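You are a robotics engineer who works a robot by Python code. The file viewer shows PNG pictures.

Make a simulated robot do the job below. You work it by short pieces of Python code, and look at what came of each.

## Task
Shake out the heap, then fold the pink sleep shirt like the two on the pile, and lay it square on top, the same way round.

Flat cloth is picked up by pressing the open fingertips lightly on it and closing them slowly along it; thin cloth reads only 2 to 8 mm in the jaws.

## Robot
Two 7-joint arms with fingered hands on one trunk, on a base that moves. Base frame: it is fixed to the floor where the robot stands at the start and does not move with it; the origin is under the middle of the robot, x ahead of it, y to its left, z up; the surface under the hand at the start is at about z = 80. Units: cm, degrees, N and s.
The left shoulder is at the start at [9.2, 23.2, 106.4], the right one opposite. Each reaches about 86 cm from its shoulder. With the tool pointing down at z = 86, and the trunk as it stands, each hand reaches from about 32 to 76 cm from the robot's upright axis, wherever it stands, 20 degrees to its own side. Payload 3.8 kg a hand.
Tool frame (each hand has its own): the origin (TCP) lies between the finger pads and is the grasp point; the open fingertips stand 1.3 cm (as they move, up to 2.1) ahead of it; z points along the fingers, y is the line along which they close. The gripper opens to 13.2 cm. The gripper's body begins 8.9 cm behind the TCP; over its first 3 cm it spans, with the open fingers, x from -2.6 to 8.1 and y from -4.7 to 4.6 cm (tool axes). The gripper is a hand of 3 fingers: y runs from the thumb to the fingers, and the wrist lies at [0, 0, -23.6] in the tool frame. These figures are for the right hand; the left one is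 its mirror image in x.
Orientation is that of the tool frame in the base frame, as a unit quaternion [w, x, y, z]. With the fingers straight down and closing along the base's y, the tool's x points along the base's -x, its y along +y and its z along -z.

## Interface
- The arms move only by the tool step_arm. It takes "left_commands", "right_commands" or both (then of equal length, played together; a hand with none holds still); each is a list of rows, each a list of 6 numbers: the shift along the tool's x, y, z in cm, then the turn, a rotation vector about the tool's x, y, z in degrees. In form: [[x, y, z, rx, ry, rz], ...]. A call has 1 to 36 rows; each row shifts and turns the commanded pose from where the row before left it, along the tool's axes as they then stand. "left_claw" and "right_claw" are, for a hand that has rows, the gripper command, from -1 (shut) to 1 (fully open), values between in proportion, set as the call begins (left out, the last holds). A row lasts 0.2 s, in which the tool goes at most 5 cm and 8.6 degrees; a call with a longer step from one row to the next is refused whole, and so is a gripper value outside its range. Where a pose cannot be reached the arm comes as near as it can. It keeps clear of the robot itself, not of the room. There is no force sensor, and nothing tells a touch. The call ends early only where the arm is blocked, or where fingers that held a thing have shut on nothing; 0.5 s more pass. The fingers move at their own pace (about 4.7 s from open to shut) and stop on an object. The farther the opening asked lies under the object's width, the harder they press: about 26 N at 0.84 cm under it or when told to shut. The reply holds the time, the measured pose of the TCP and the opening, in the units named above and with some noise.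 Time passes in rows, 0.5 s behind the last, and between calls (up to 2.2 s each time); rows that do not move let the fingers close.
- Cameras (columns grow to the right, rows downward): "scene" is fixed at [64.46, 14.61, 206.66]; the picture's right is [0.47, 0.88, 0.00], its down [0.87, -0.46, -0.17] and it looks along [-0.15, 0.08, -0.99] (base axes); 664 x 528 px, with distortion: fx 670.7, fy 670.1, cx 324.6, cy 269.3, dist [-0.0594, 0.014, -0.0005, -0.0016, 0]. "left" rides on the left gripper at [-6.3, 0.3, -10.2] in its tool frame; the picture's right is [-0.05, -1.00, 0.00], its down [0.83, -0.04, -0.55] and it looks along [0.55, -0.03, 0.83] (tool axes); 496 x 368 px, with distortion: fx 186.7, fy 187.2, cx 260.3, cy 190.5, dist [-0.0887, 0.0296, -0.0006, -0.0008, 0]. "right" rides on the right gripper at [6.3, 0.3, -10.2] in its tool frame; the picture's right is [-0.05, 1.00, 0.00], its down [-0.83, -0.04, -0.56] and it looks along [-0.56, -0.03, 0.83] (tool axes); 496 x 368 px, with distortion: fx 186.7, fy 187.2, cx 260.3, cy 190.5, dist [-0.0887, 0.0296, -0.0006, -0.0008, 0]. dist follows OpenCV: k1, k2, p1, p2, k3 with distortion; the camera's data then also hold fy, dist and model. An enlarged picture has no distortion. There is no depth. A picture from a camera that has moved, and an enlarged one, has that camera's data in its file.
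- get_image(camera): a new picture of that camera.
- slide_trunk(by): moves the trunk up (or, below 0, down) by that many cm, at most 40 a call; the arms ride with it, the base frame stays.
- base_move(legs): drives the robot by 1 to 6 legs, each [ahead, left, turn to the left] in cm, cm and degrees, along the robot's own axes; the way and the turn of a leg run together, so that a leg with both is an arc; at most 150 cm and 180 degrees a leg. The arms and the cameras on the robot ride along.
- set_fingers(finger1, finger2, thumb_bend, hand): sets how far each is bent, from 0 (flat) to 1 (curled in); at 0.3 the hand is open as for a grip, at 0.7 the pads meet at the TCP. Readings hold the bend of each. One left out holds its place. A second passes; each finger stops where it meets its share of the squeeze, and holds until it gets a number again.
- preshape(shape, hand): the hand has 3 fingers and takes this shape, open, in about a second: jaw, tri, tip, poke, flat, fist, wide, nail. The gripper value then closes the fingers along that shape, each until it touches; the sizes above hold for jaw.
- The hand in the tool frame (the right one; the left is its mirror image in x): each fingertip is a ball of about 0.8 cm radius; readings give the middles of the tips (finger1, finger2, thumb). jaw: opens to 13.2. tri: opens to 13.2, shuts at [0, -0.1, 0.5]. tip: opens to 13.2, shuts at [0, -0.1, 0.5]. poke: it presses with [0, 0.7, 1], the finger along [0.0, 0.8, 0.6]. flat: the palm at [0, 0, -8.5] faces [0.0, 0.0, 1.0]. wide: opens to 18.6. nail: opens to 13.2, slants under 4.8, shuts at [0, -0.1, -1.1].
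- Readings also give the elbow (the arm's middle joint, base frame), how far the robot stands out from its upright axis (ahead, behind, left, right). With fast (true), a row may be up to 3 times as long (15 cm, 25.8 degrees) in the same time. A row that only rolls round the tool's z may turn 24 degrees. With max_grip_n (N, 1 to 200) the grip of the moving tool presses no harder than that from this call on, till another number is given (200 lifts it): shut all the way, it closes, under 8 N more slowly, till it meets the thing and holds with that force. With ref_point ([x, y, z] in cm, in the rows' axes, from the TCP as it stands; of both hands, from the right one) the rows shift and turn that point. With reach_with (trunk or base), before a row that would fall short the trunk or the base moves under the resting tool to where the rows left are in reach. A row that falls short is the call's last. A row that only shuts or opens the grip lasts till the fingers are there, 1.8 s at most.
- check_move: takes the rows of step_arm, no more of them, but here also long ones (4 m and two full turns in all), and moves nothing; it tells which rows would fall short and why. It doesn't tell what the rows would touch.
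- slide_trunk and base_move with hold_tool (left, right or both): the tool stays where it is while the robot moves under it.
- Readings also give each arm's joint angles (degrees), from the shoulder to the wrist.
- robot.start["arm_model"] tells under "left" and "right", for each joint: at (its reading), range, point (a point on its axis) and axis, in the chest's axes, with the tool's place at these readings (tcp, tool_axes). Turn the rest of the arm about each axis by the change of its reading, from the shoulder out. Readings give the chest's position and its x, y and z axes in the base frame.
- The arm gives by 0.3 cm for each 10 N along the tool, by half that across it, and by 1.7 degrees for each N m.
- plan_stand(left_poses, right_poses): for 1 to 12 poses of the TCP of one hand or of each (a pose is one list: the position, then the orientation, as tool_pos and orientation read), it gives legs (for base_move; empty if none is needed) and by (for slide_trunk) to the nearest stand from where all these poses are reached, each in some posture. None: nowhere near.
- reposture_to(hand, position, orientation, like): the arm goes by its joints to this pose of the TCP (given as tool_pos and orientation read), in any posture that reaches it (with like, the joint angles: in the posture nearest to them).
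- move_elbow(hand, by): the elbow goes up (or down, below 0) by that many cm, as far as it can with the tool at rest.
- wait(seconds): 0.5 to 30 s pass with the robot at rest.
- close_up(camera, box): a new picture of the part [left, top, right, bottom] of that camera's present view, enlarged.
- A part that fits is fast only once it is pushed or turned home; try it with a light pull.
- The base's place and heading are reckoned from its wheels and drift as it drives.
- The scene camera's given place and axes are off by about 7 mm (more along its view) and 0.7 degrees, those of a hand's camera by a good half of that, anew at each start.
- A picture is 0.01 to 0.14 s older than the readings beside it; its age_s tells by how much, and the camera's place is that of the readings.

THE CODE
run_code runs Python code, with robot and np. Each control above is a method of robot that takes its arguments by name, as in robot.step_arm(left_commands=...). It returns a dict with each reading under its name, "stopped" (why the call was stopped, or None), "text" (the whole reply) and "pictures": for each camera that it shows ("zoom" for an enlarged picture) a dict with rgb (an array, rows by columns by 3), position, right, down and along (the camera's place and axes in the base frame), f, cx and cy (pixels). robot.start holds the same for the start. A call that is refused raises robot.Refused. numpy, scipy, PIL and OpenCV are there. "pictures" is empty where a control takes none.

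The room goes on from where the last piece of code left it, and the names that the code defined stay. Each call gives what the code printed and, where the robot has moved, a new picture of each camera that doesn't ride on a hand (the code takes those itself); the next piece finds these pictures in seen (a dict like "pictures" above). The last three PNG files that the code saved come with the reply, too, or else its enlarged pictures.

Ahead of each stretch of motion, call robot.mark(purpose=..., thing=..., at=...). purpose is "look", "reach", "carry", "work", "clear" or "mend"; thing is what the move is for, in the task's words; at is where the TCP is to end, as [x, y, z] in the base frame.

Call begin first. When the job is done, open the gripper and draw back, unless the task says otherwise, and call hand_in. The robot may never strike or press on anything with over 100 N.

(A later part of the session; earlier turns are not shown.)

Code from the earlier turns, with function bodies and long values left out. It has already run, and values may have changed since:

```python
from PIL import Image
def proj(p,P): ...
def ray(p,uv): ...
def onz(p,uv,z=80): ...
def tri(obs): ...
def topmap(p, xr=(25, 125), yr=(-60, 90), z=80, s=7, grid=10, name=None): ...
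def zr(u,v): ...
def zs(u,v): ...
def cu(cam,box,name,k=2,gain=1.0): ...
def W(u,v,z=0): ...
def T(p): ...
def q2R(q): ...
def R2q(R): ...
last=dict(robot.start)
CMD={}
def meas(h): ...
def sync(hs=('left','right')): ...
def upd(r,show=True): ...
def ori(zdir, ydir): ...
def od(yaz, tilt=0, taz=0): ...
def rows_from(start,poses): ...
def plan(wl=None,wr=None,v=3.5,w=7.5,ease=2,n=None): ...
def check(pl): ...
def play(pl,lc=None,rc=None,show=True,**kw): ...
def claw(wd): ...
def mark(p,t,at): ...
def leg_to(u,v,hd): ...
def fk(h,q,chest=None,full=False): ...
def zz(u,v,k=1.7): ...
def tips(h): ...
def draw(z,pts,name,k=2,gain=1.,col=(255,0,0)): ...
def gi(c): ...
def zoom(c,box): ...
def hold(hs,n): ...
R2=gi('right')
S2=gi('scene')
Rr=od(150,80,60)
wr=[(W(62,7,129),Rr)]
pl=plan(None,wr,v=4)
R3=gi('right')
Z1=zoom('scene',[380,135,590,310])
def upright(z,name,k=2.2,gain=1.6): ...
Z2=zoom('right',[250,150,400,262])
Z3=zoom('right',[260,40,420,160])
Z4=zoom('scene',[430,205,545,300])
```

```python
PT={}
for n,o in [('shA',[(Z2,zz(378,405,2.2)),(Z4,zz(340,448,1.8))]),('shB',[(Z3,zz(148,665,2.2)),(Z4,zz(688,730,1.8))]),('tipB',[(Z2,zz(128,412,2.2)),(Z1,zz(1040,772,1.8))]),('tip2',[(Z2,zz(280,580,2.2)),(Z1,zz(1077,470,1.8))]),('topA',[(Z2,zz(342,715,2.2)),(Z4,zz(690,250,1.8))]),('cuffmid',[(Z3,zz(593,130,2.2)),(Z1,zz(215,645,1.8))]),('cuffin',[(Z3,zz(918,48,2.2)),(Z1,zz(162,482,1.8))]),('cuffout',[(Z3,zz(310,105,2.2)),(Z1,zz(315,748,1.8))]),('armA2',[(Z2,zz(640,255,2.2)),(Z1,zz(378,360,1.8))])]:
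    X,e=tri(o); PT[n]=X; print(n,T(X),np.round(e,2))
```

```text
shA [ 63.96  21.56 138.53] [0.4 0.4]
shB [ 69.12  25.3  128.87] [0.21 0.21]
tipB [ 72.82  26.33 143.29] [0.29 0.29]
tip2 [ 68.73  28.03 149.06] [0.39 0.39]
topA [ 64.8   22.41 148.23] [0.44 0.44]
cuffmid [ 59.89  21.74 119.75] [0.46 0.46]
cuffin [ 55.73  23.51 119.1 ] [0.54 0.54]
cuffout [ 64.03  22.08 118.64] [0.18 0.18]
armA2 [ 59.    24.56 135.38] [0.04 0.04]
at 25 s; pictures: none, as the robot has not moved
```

```python
wl=[(W(55,28,150),od(-3,85,-93))]; wr=[(W(54,8,129),od(175,82,85))]
pl=plan(wl,wr,v=3,w=6,ease=3)
check(pl)
mark('reach','pink sleep shirt',wr[-1][0])
play(pl,rc=claw(9))
```

```text
every row is in reach
left fingertips at the last pose, as now bent (base frame): [[48.9, 37.5, 151.1], [49.0, 37.8, 148.7], [47.7, 37.6, 149.9]]
right fingertips at the last pose, as now bent (base frame): [[45.1, 18.0, 127.7], [45.0, 18.3, 130.1], [57.7, 19.5, 128.9]]
t 28.4 stopped None base [8.93, 26.22, 11.2] chest [13.51, 26.94, 104.89]
  left uvz [ 54.87  27.84 149.88] err [-0.13 -0.16 -0.12] aerr 0.2 w 0.0 q [141.9, 49.7, -13.8, 61.3, -59.2, 83.9, -98.7] elb [ 49.42  55.83 123.11]
  right uvz [ 54.01   7.79 129.  ] err [ 0.01 -0.21  0.  ] aerr 0.3 w 8.9 q [91.8, 96.2, -13.7, 103.7, 161.9, -60.7, -123.8] elb [ 34.7  -29.25 112.11]
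at 29 s; pictures: scene
```

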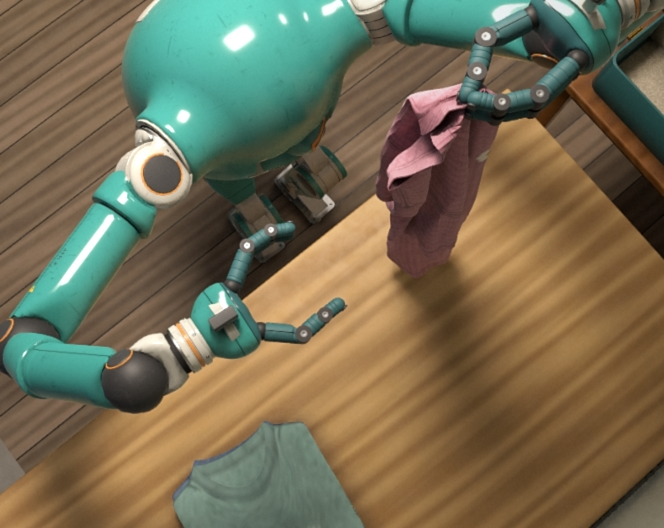

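```python
R3=gi('right');draw(R3,[],'a.png',2.2,1.2)
Z1=zoom('scene',[355,80,525,250]); draw(Z1,[],'b.png',1.9,1.5)
Z2=zoom('right',[170,70,370,250]); draw(Z2,[],'c.png',2.4,1.6)
```

```text
at 31 s; pictures: a.png, b.png, c.png
```

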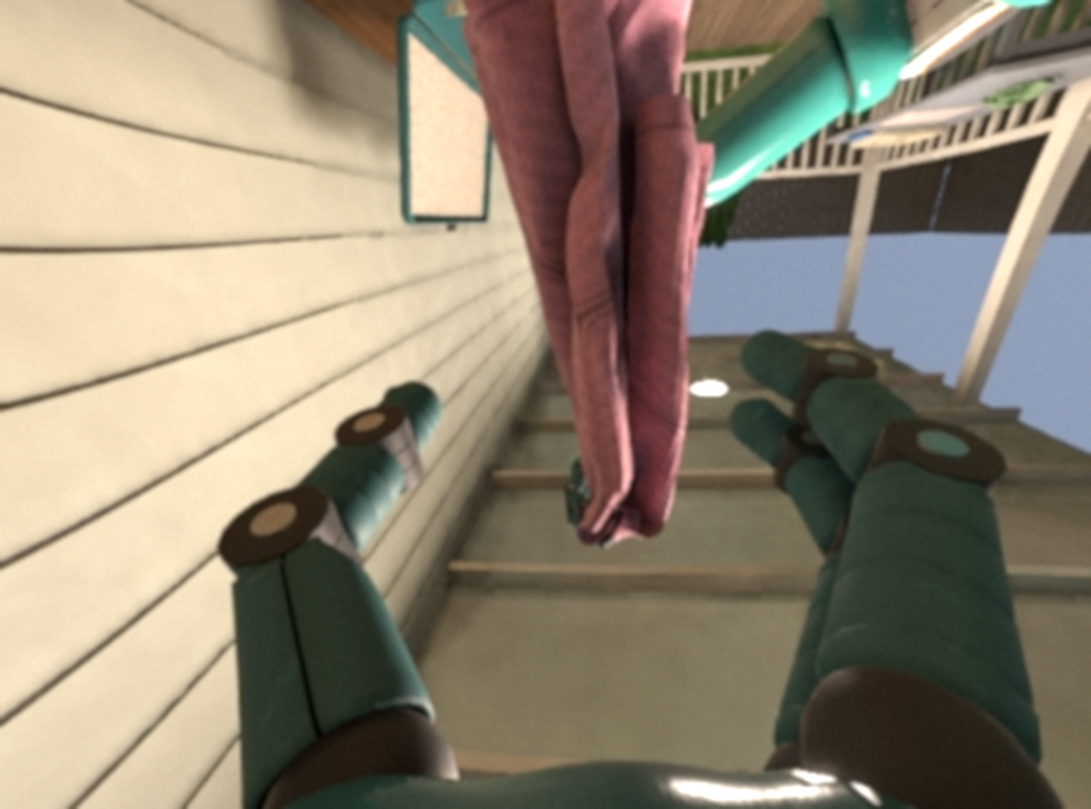

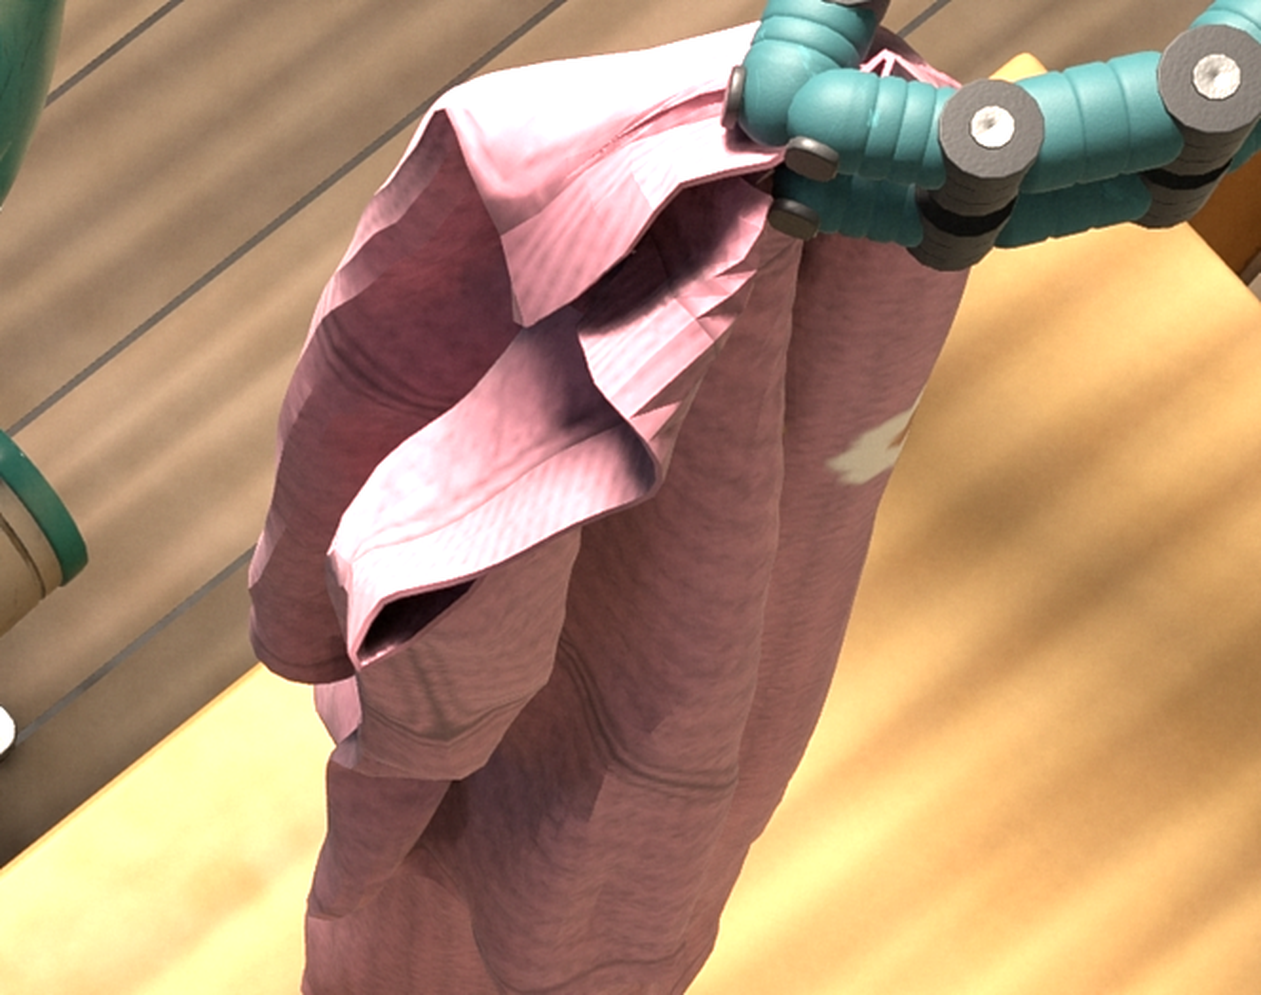

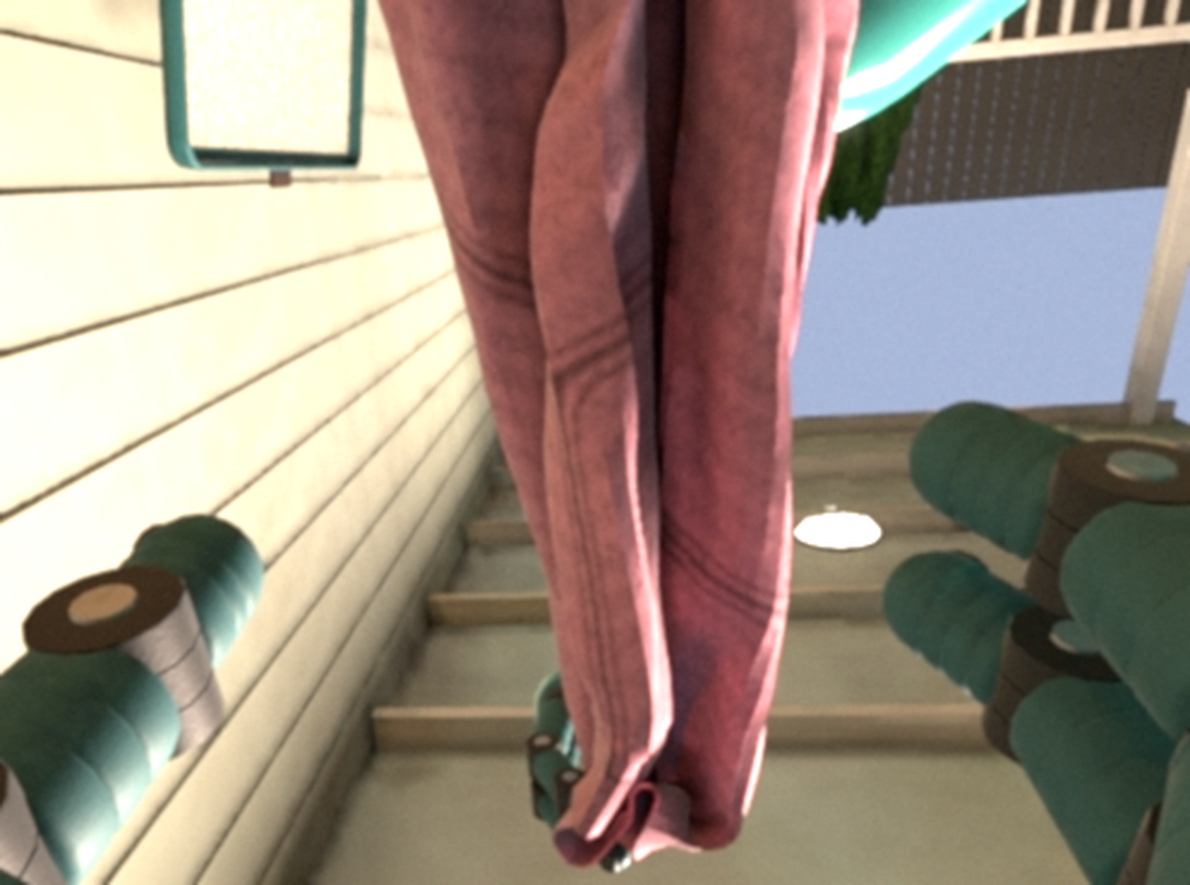

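```python
for n,o in [('shB',[(Z2,zz(555,378,2.4)),(Z1,zz(445,738,1.9))]),('shB_back',[(Z2,zz(630,335,2.4)),(Z1,zz(358,735,1.9))]),('tipB',[(Z2,zz(590,838,2.4)),(Z1,zz(357,665,1.9))]),('shA',[(Z2,zz(785,610,2.4)),(Z1,zz(322,320,1.9))]),('frontarm',[(Z2,zz(455,240,2.4)),(Z1,zz(735,785,1.9))]),('frontarm2',[(Z2,zz(528,280,2.4)),(Z1,zz(610,760,1.9))])]:
    X,e=tri(o); PT[n]=X; print(n,T(X),np.round(e,2))
for zq in (129,): print(T(onz(Z1,[zz(*p,1.9) for p in [(358,735),(445,738),(520,700),(575,645),(610,760),(735,785),(270,480)]],zq)))
print(T(tips('right')))
```

```text
shB [ 55.61  22.76 129.58] [0.45 0.45]
shB_back [ 53.8   21.75 128.21] [0.87 0.87]
tipB [ 55.13  18.64 143.23] [0.78 0.78]
shA [ 48.7   23.82 137.65] [0.81 0.81]
frontarm [ 59.58  28.02 125.95] [0.76 0.76]
frontarm2 [ 57.25  25.95 127.08] [1.07 1.07]
[[ 54.8   21.53 129.  ]
 [ 55.98  22.88 129.  ]
 [ 56.35  24.61 129.  ]
 [ 56.18  26.26 129.  ]
 [ 58.5   25.21 129.  ]
 [ 60.54  26.85 129.  ]
 [ 49.43  23.67 129.  ]]
[[ 48.71   8.57 127.74]
 [ 48.79   8.95 130.1 ]
 [ 59.44   7.64 128.93]]
at 31 s; pictures: none, as the robot has not moved
```

```python
Rr=od(178,84,88)
mark('reach','pink sleep shirt',W(54.8,17.5,131))
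play(plan(None,[(W(54.8,17.5,131),Rr)],v=2.5,n=8),rc=claw(4.5))
Z3=zoom('right',[170,70,370,250]); draw(Z3,[],'a.png',2.4,1.6)
Z4=zoom('scene',[335,110,485,280]); draw(Z4,list(tips('right')),'b.png',1.9,1.5)
```

```text
t 33.4 stopped None base [8.93, 26.22, 11.2] chest [13.49, 26.93, 104.98]
  left uvz [ 54.86  27.82 149.94] err [-0.14 -0.18 -0.06] aerr 0.1 w 0.0 q [141.9, 49.7, -13.8, 61.3, -59.3, 83.9, -98.7] elb [ 49.41  55.84 123.2 ]
  right uvz [ 54.78  17.3  130.98] err [-0.02 -0.2  -0.02] aerr 0.4 w 4.47 q [106.3, 74.7, -17.4, 105.5, 138.0, -56.4, -104.1] elb [ 44.92 -23.15 110.6 ]
at 33 s; pictures: scene, a.png, b.png
```

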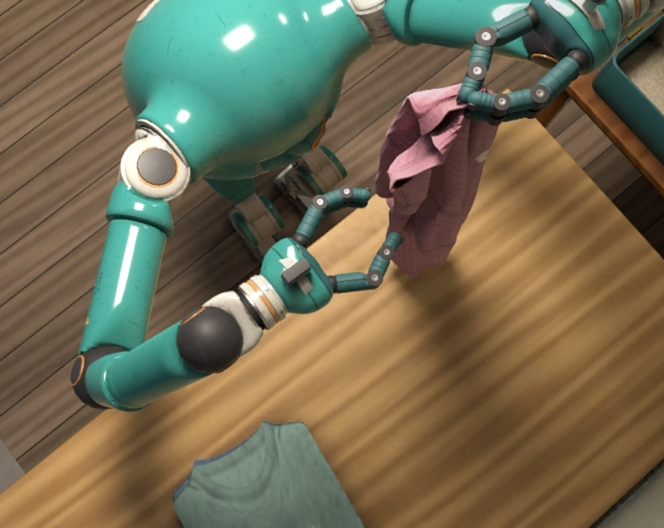

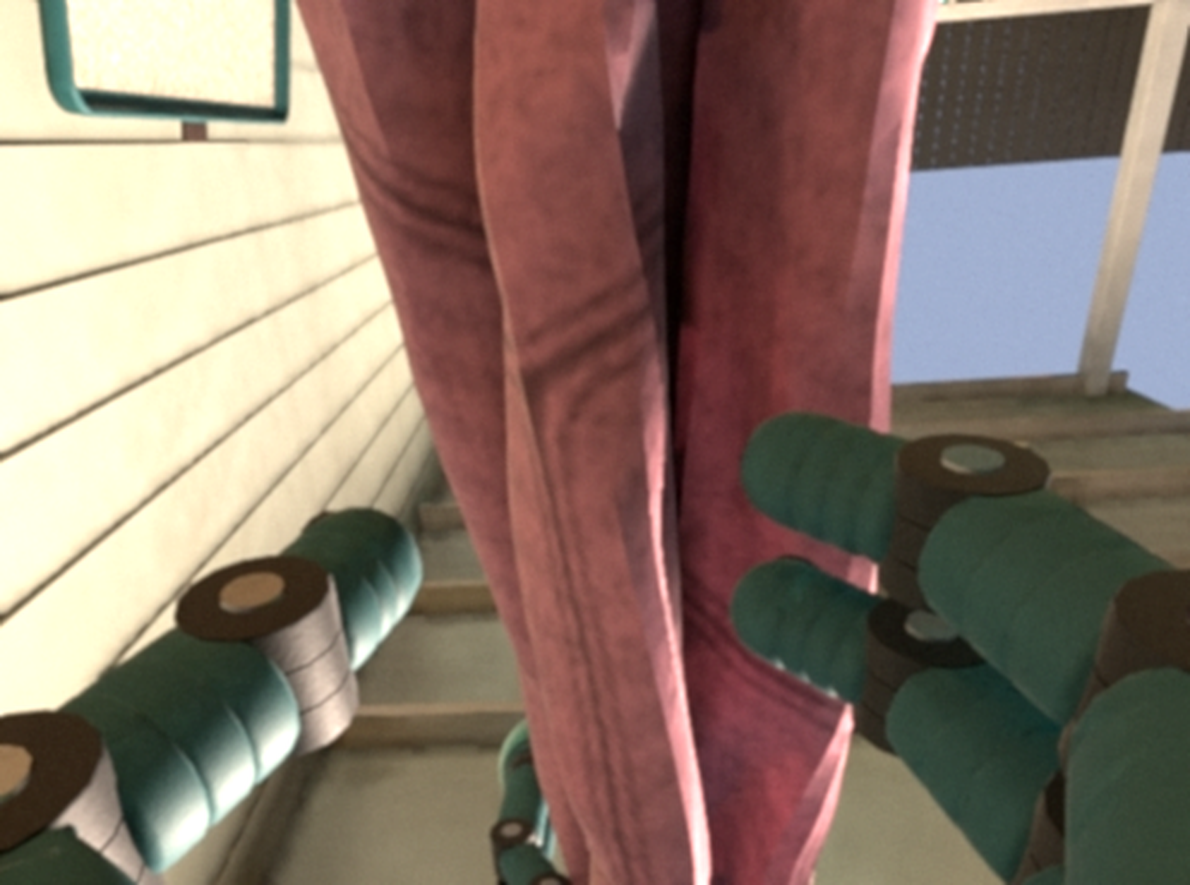

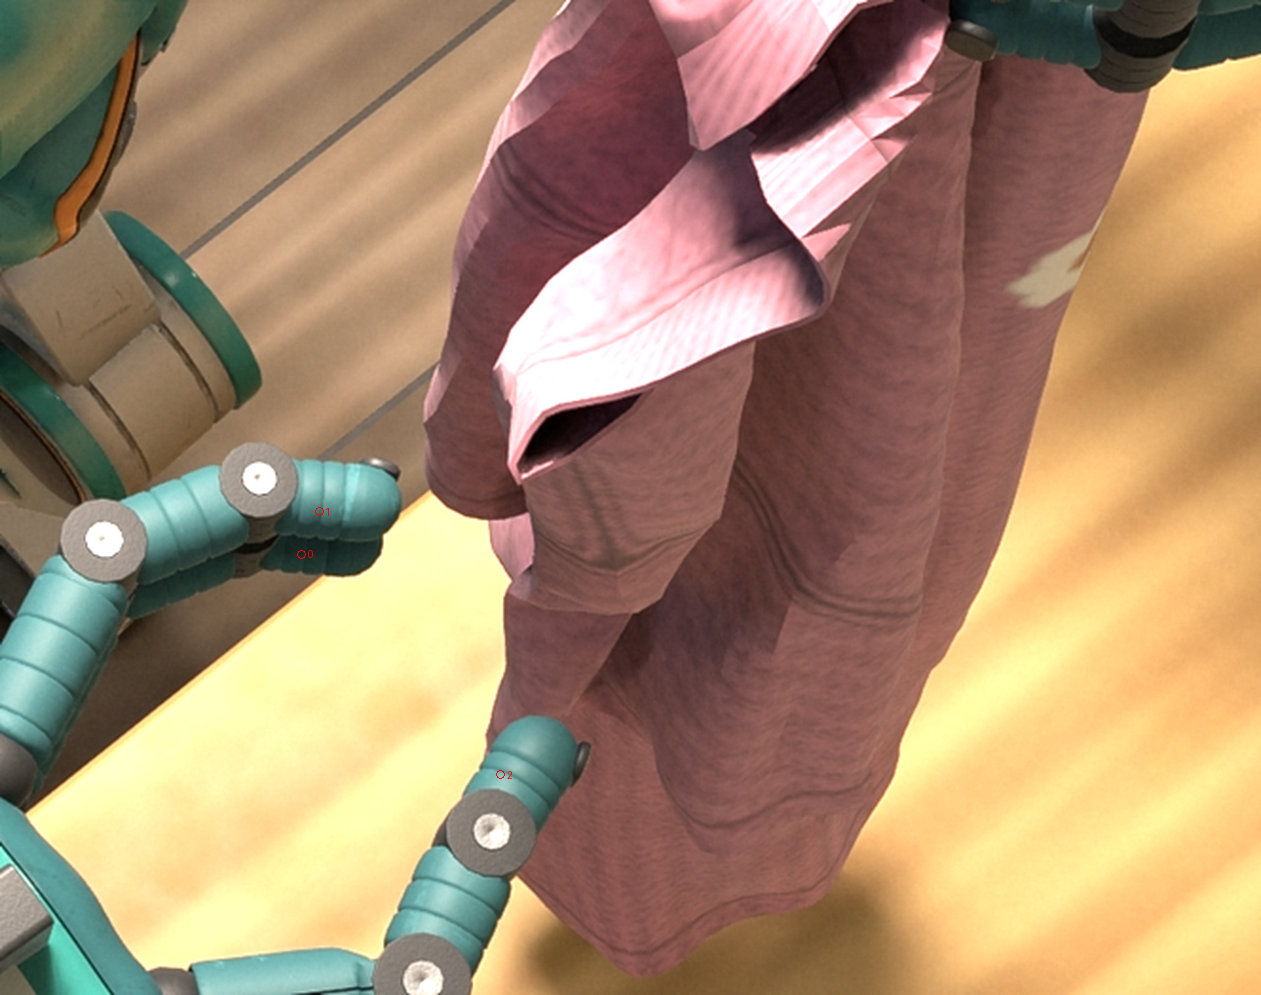

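```python
print(T(tri([(Z2,zz(555,378,2.4)),(Z3,zz(527,390,2.4))])[0]),T(tri([(Z2,zz(630,338,2.4)),(Z3,zz(648,320,2.4))])[0]))
tp=tips('right')
print('tips by scene',T(onz(Z4,[zz(362,500,1.9)],tp[1][2])),T(onz(Z4,[zz(537,755,1.9)],tp[2][2])),T(tp))
print('shB by scene',T(onz(Z4,[zz(617,568,1.9),zz(533,565,1.9)],129.3)))
print(proj(Z3,tp)*2.4)
```

```text
[ 54.73  17.17 128.53] [ 52.98  23.18 128.77]
tips by scene [[ 52.18  18.86 132.16]] [[ 58.19  18.47 130.91]] [[ 51.82  17.75 129.7 ]
 [ 51.83  18.05 132.16]
 [ 58.04  17.65 130.91]]
shB by scene [[ 56.07  22.64 129.3 ]
 [ 54.93  21.35 129.3 ]]
[[760.66 453.43]
 [746.84 606.32]
 [314.63 553.48]]
at 33 s; pictures: none, as the robot has not moved
```

```python
G=W(55.0,22.8,131)
mark('reach','pink sleep shirt',G)
play(plan(None,[(G,Rr)],n=5),rc=claw(3.4))
Z3=zoom('right',[170,70,370,250]); draw(Z3,[],'a.png',2,1.6)
Z4=zoom('scene',[335,110,485,280]); draw(Z4,[],'b.png',1.6,1.5)
```

```text
t 35.0 stopped None base [8.93, 26.22, 11.2] chest [13.52, 26.93, 104.86]
  left uvz [ 54.86  27.83 149.95] err [-0.14 -0.17 -0.05] aerr 0.2 w 0.0 q [142.3, 49.6, -13.9, 60.9, -59.3, 84.0, -98.7] elb [ 49.39  55.72 123.19]
  right uvz [ 54.91  22.59 130.98] err [-0.09 -0.21 -0.02] aerr 0.4 w 3.25 q [113.4, 69.5, -24.9, 106.7, 131.1, -51.0, -98.8] elb [ 47.33 -20.36 111.89]
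at 35 s; pictures: scene, a.png, b.png
```

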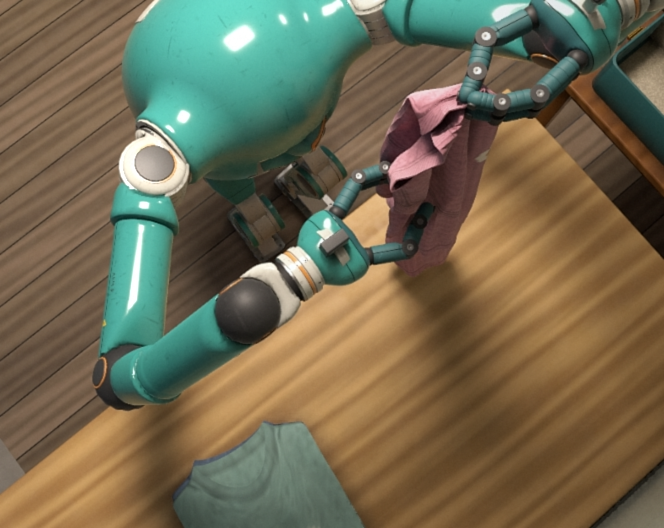

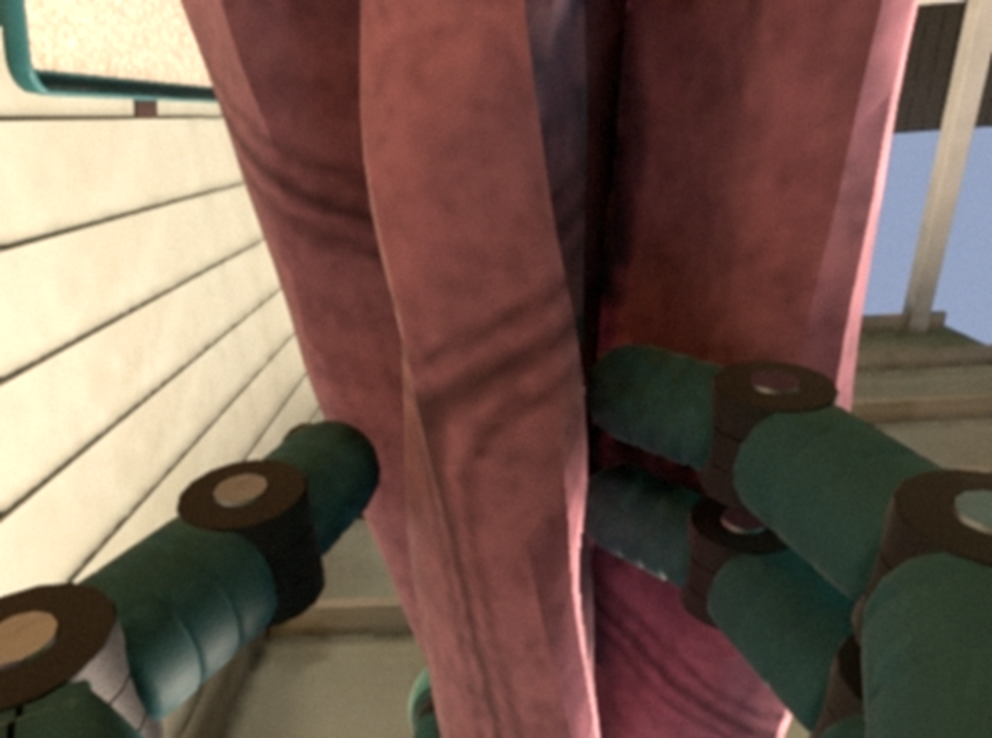

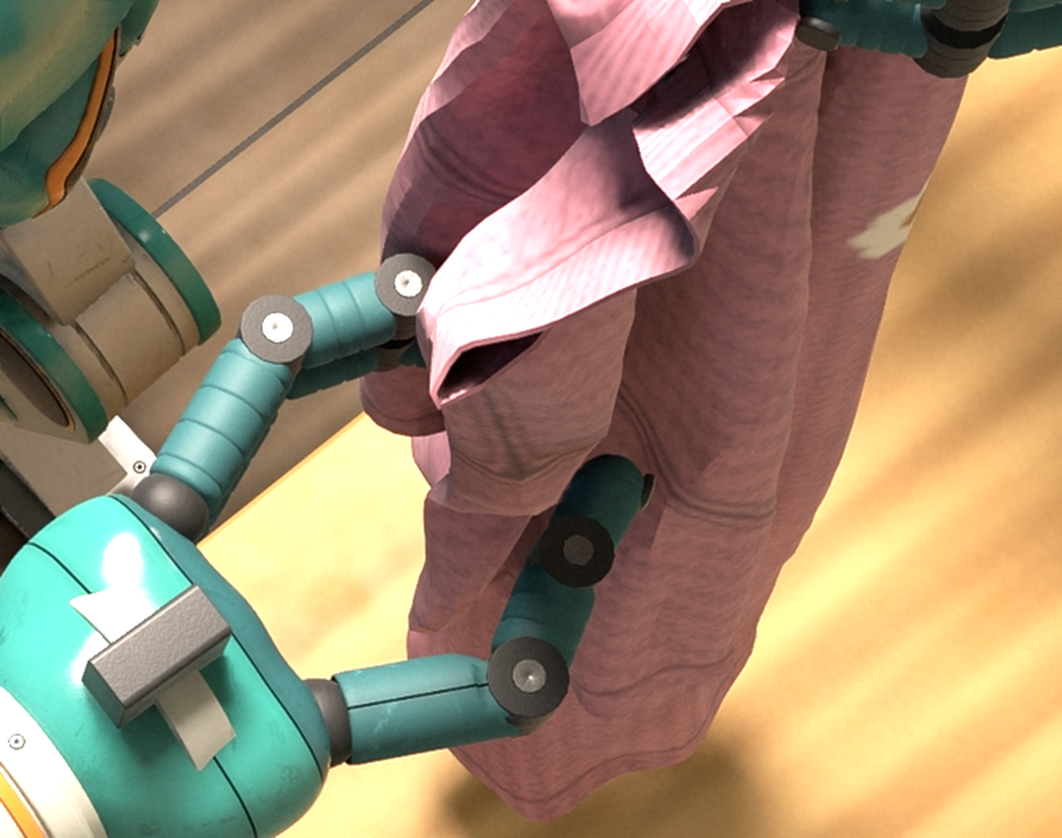

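```python
play(hold(['right'],1),rc=-1)
print(last['right_fingertips'])
Z3=zoom('right',[170,70,370,250]); draw(Z3,[],'a.png',2,1.6)
Z4=zoom('scene',[335,110,485,280]); draw(Z4,[],'b.png',1.6,1.5)
wl=[(W(55,35.5,140),od(-3,85,-93)),(W(55,29.5,131),od(-3,85,-93))]; wr=[(W(54.5,17.5,141),od(178,80,88)),(W(54,22.5,151),od(178,78,88))]
pl=plan(wl,wr,v=3,w=6,ease=3)
check(pl)
```

```text
t 37.4 stopped None base [8.93, 26.22, 11.2] chest [13.51, 26.93, 104.86]
  left uvz [ 54.87  27.81 149.94] err [-0.13 -0.19 -0.06] aerr 0.1 w 0.0 q [142.3, 49.6, -13.9, 60.9, -59.3, 84.0, -98.7] elb [ 49.39  55.72 123.19]
  right uvz [ 54.91  22.58 130.98] err [-0.09 -0.22 -0.02] aerr 0.4 w 0.0 q [113.3, 69.5, -24.9, 106.7, 131.2, -51.0, -98.9] elb [ 47.33 -20.36 111.89]
[[1.27, 0.53, 0.67], [-1.18, 0.4, 0.58], [0.01, -0.72, 0.56]]
every row is in reach
left fingertips at the last pose, as now bent (base frame): [[48.6, 39.0, 132.1], [48.7, 39.3, 129.7], [47.5, 39.1, 130.9]]
right fingertips at the last pose, as now bent (base frame): [[47.9, 32.8, 149.7], [47.9, 33.3, 152.0], [49.1, 33.2, 150.9]]
at 38 s; pictures: scene, a.png, b.png
```

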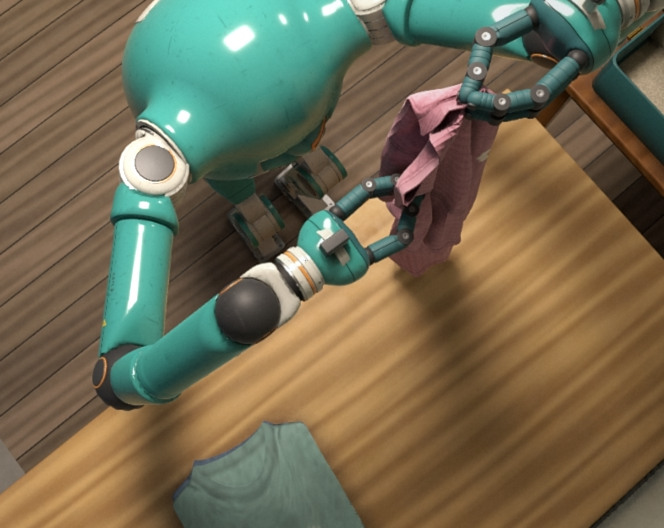

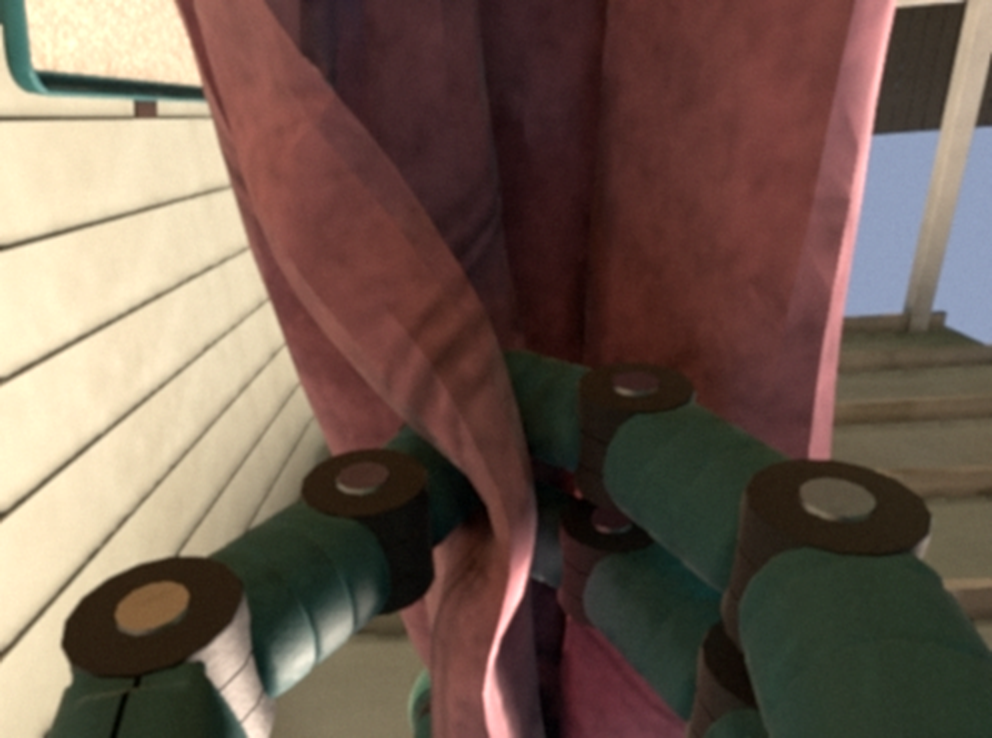

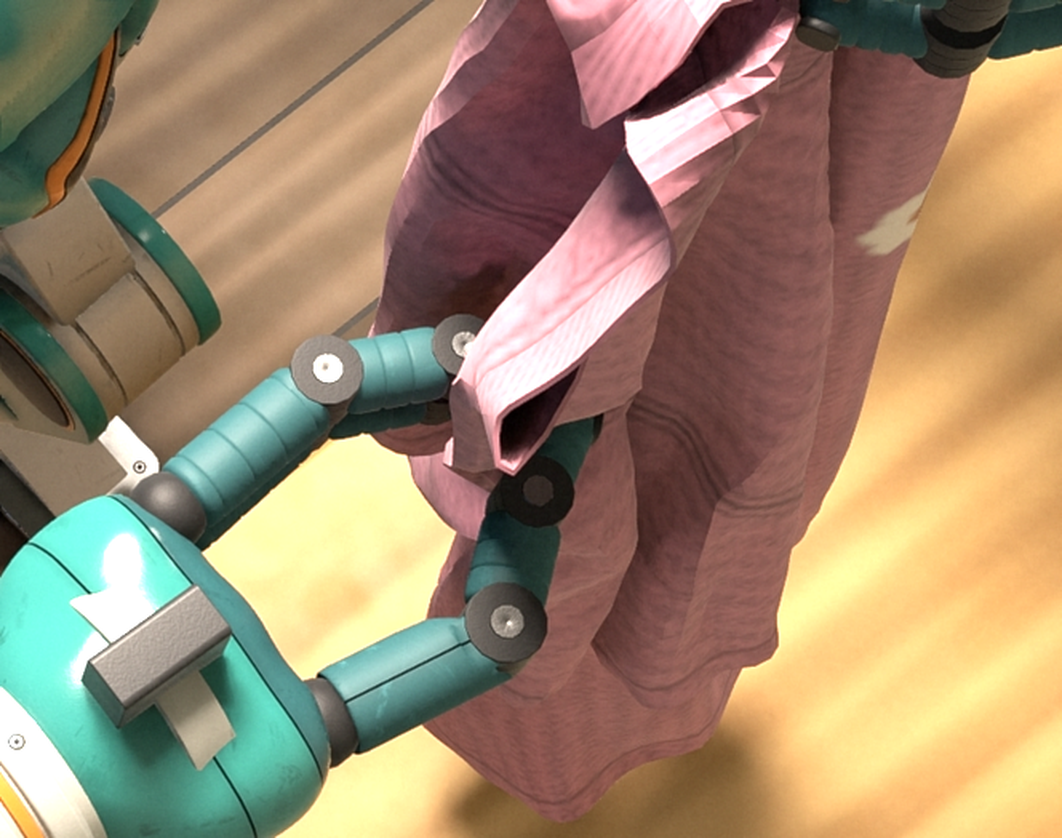

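```python
mark('work','pink sleep shirt',wr[-1][0])
play(pl)
draw(gi('left'),[],'a.png',2,1.2)
draw(gi('right'),[],'b.png',2,1.2)
```

```text
t 41.1 stopped None base [8.93, 26.22, 11.2] chest [13.5, 26.94, 104.88]
  left uvz [ 54.79  29.36 131.37] err [-0.21 -0.14  0.37] aerr 1.0 w 0.0 q [102.9, 56.0, -1.3, 102.4, -56.2, 69.8, -96.7] elb [ 51.02  63.86 105.67]
  right uvz [ 53.96  22.46 150.7 ] err [-0.04 -0.04 -0.3 ] aerr 0.3 w 0.0 q [154.6, 52.9, -35.3, 55.4, 129.1, -82.2, -100.0] elb [ 45.4   -8.63 127.9 ]
at 43 s; pictures: scene, a.png, b.png
```

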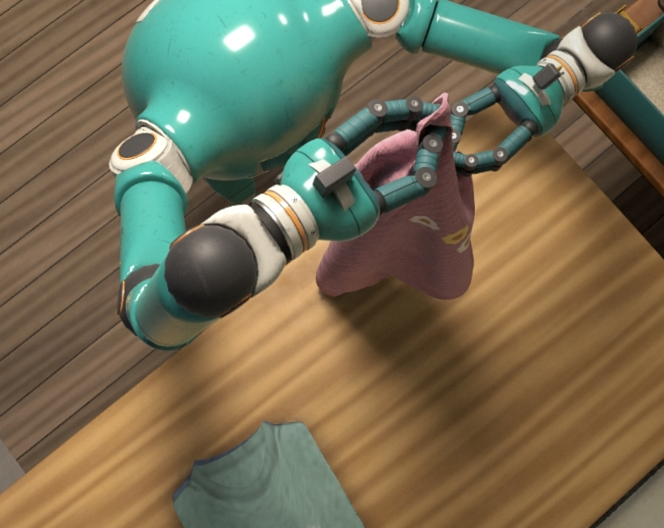

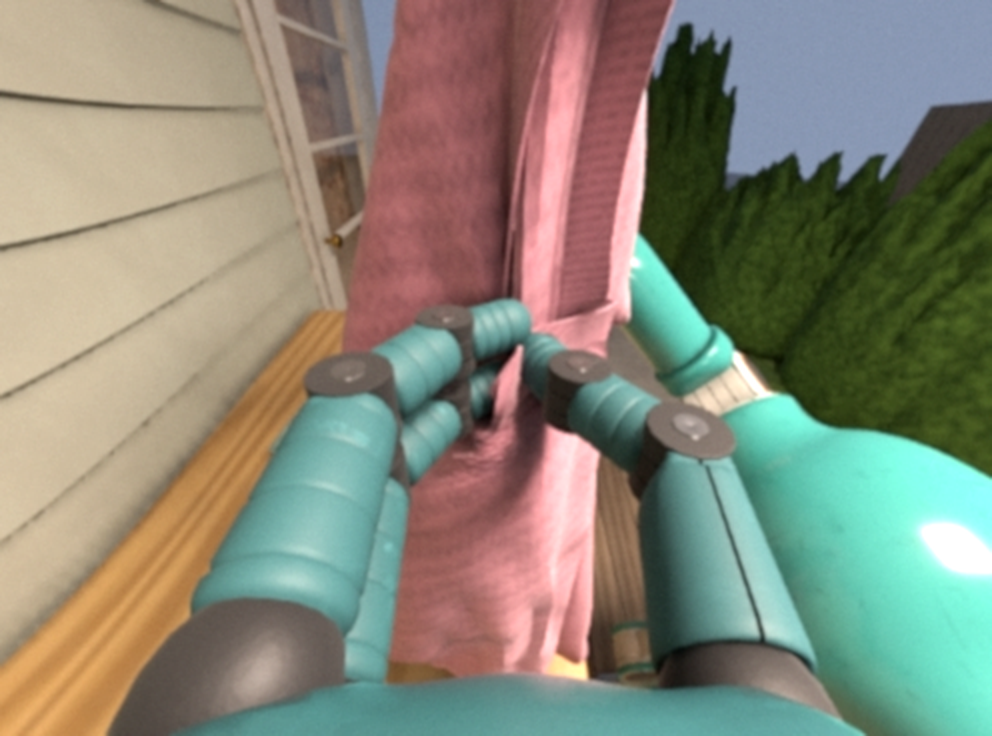

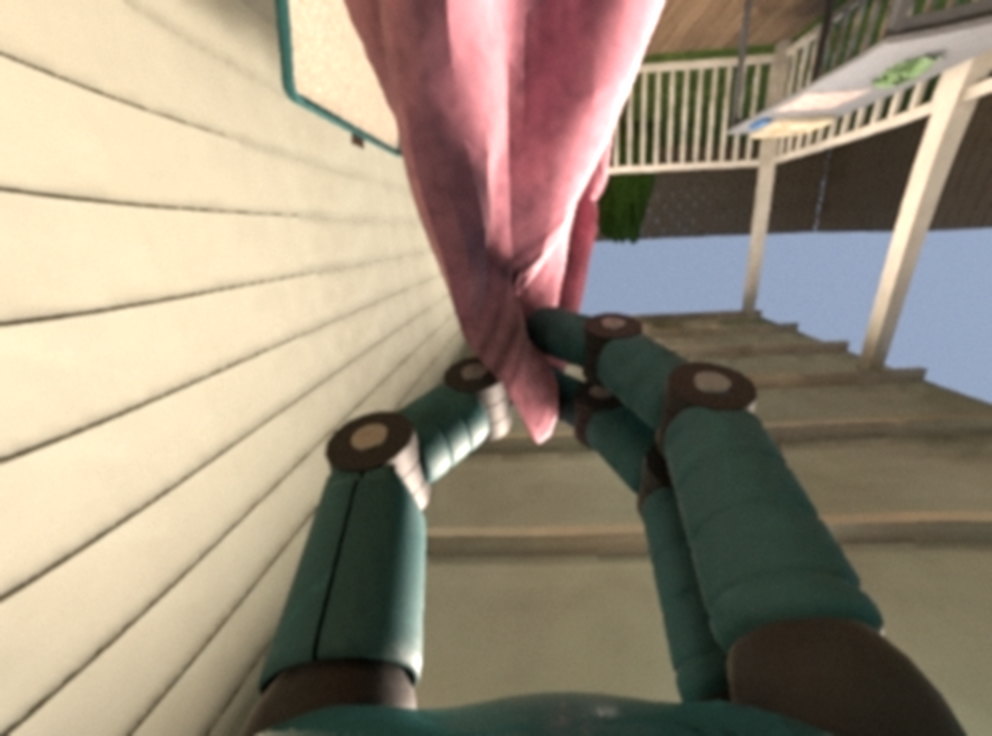

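```python
Rl=od(0,85,-90)
pl=plan([(W(55,35,130),Rl),(W(55,42,117),Rl)],v=2.8,ease=3)
pl['left']=[CMD['left']]*3+pl['left']
mark('reach','pink sleep shirt',W(55,42,117))
play(pl,lc=claw(8))
```

```text
t 47.9 stopped None base [8.93, 26.22, 11.2] chest [13.51, 26.93, 104.88]
  left uvz [ 54.88  41.88 116.98] err [-0.12 -0.12 -0.02] aerr 0.4 w 7.81 q [66.3, 56.2, 25.2, 111.6, -49.3, 81.9, -110.1] elb [42.8  70.04 92.11]
  right uvz [ 53.92  22.28 150.95] err [-0.08 -0.22 -0.05] aerr 0.3 w 0.0 q [154.6, 53.0, -35.1, 55.3, 129.2, -81.9, -100.0] elb [ 45.39  -8.75 127.88]
at 48 s; pictures: scene
```

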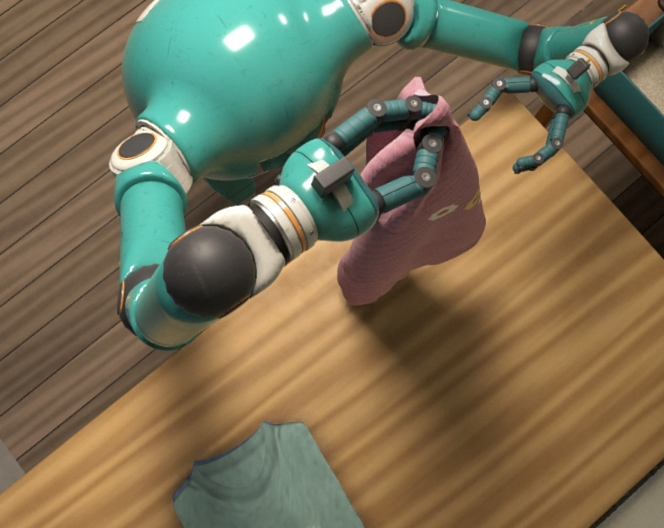

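```python
L3=gi('left');draw(L3,[],'a.png',2.2,1.2)
Z1=zoom('scene',[305,85,515,325]); draw(Z1,[],'b.png',1.9,1.5)
Z2=zoom('left',[170,90,370,290]); draw(Z2,[],'c.png',2.4,1.3)
```

```text
at 49 s; pictures: a.png, b.png, c.png
```

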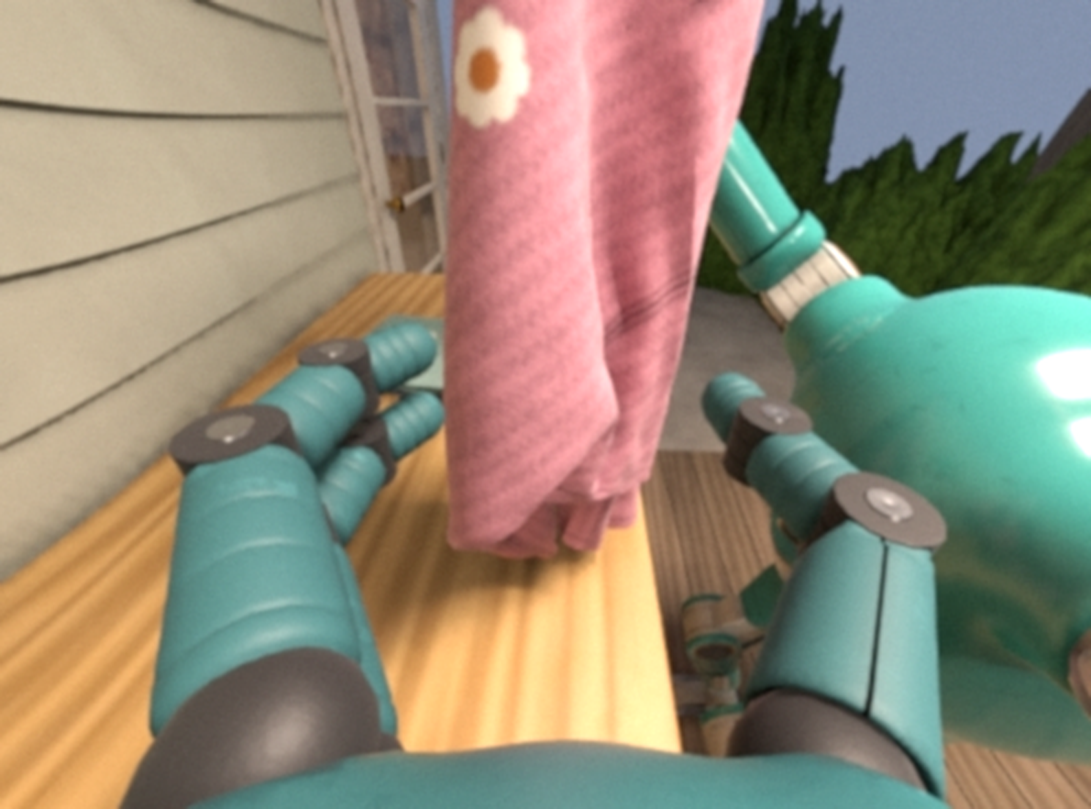

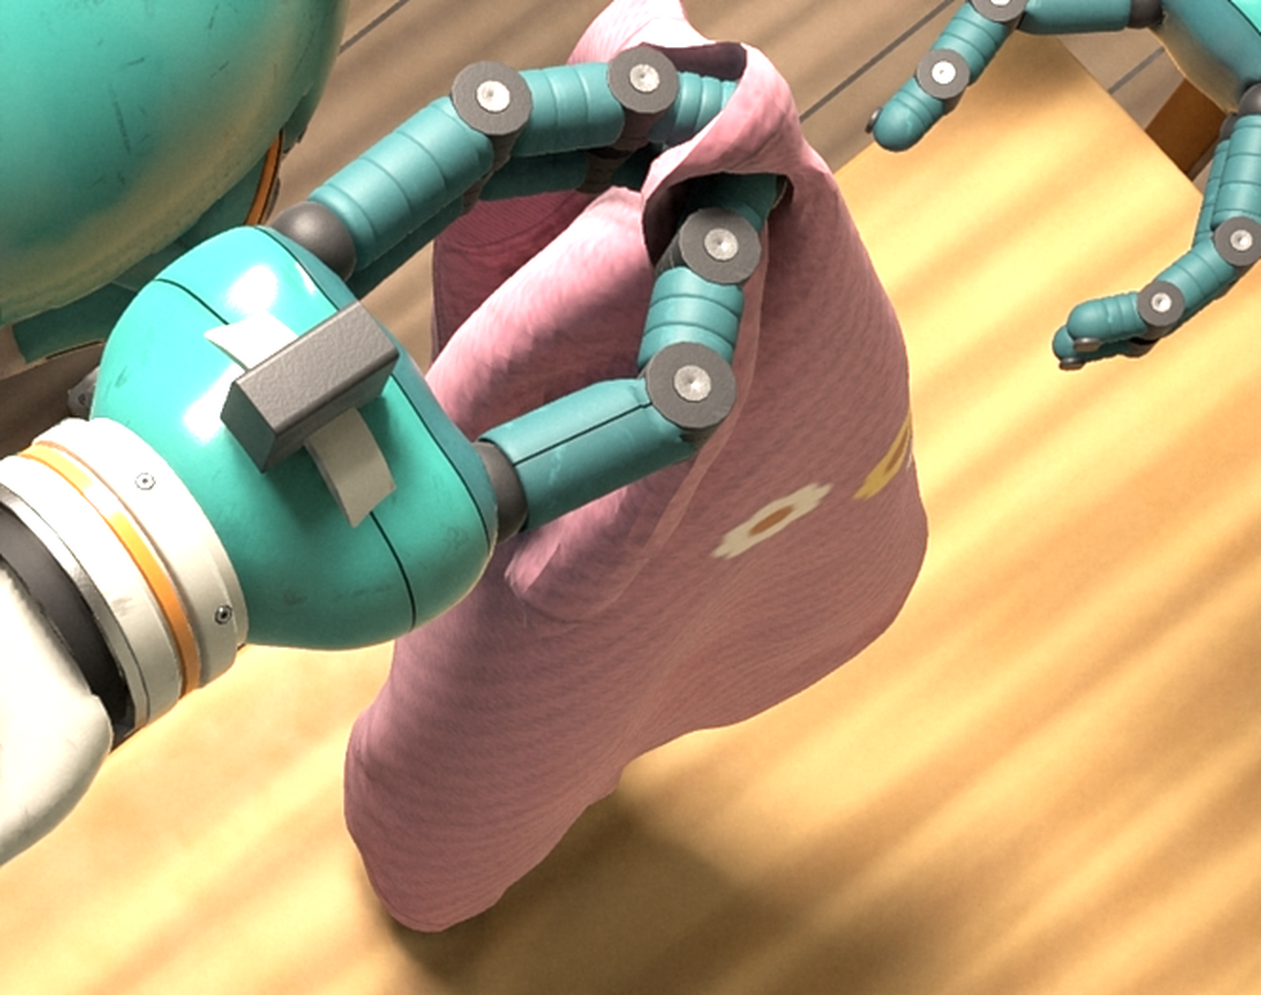

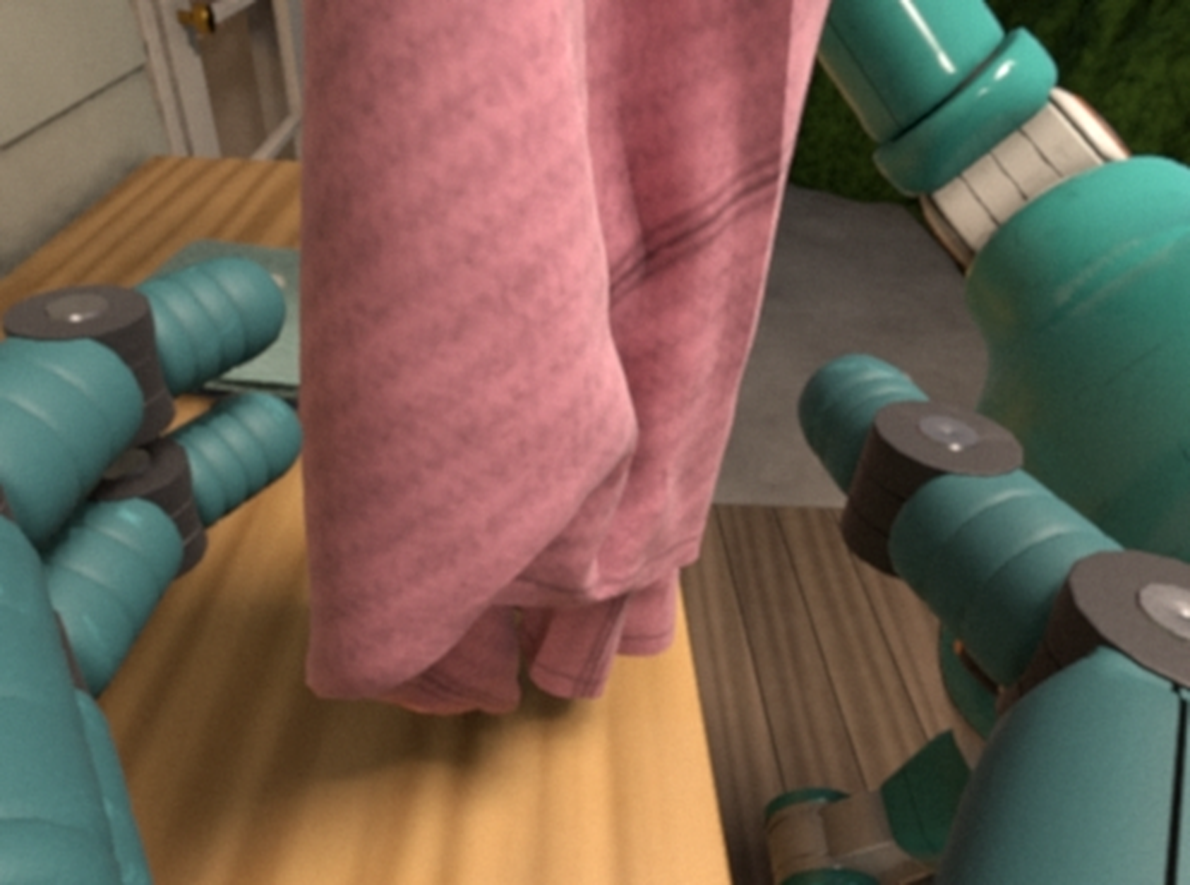

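```python
Z1=zoom('scene',[350,60,480,190]); draw(Z1,[],'a.png',1.9,1.3)
Z2=zoom('left',[250,0,370,160]); draw(Z2,[],'b.png',2.4,1.2)
R3=gi('right');draw(R3,[],'c.png',2.2,1.2)
```

```text
at 49 s; pictures: a.png, b.png, c.png
```

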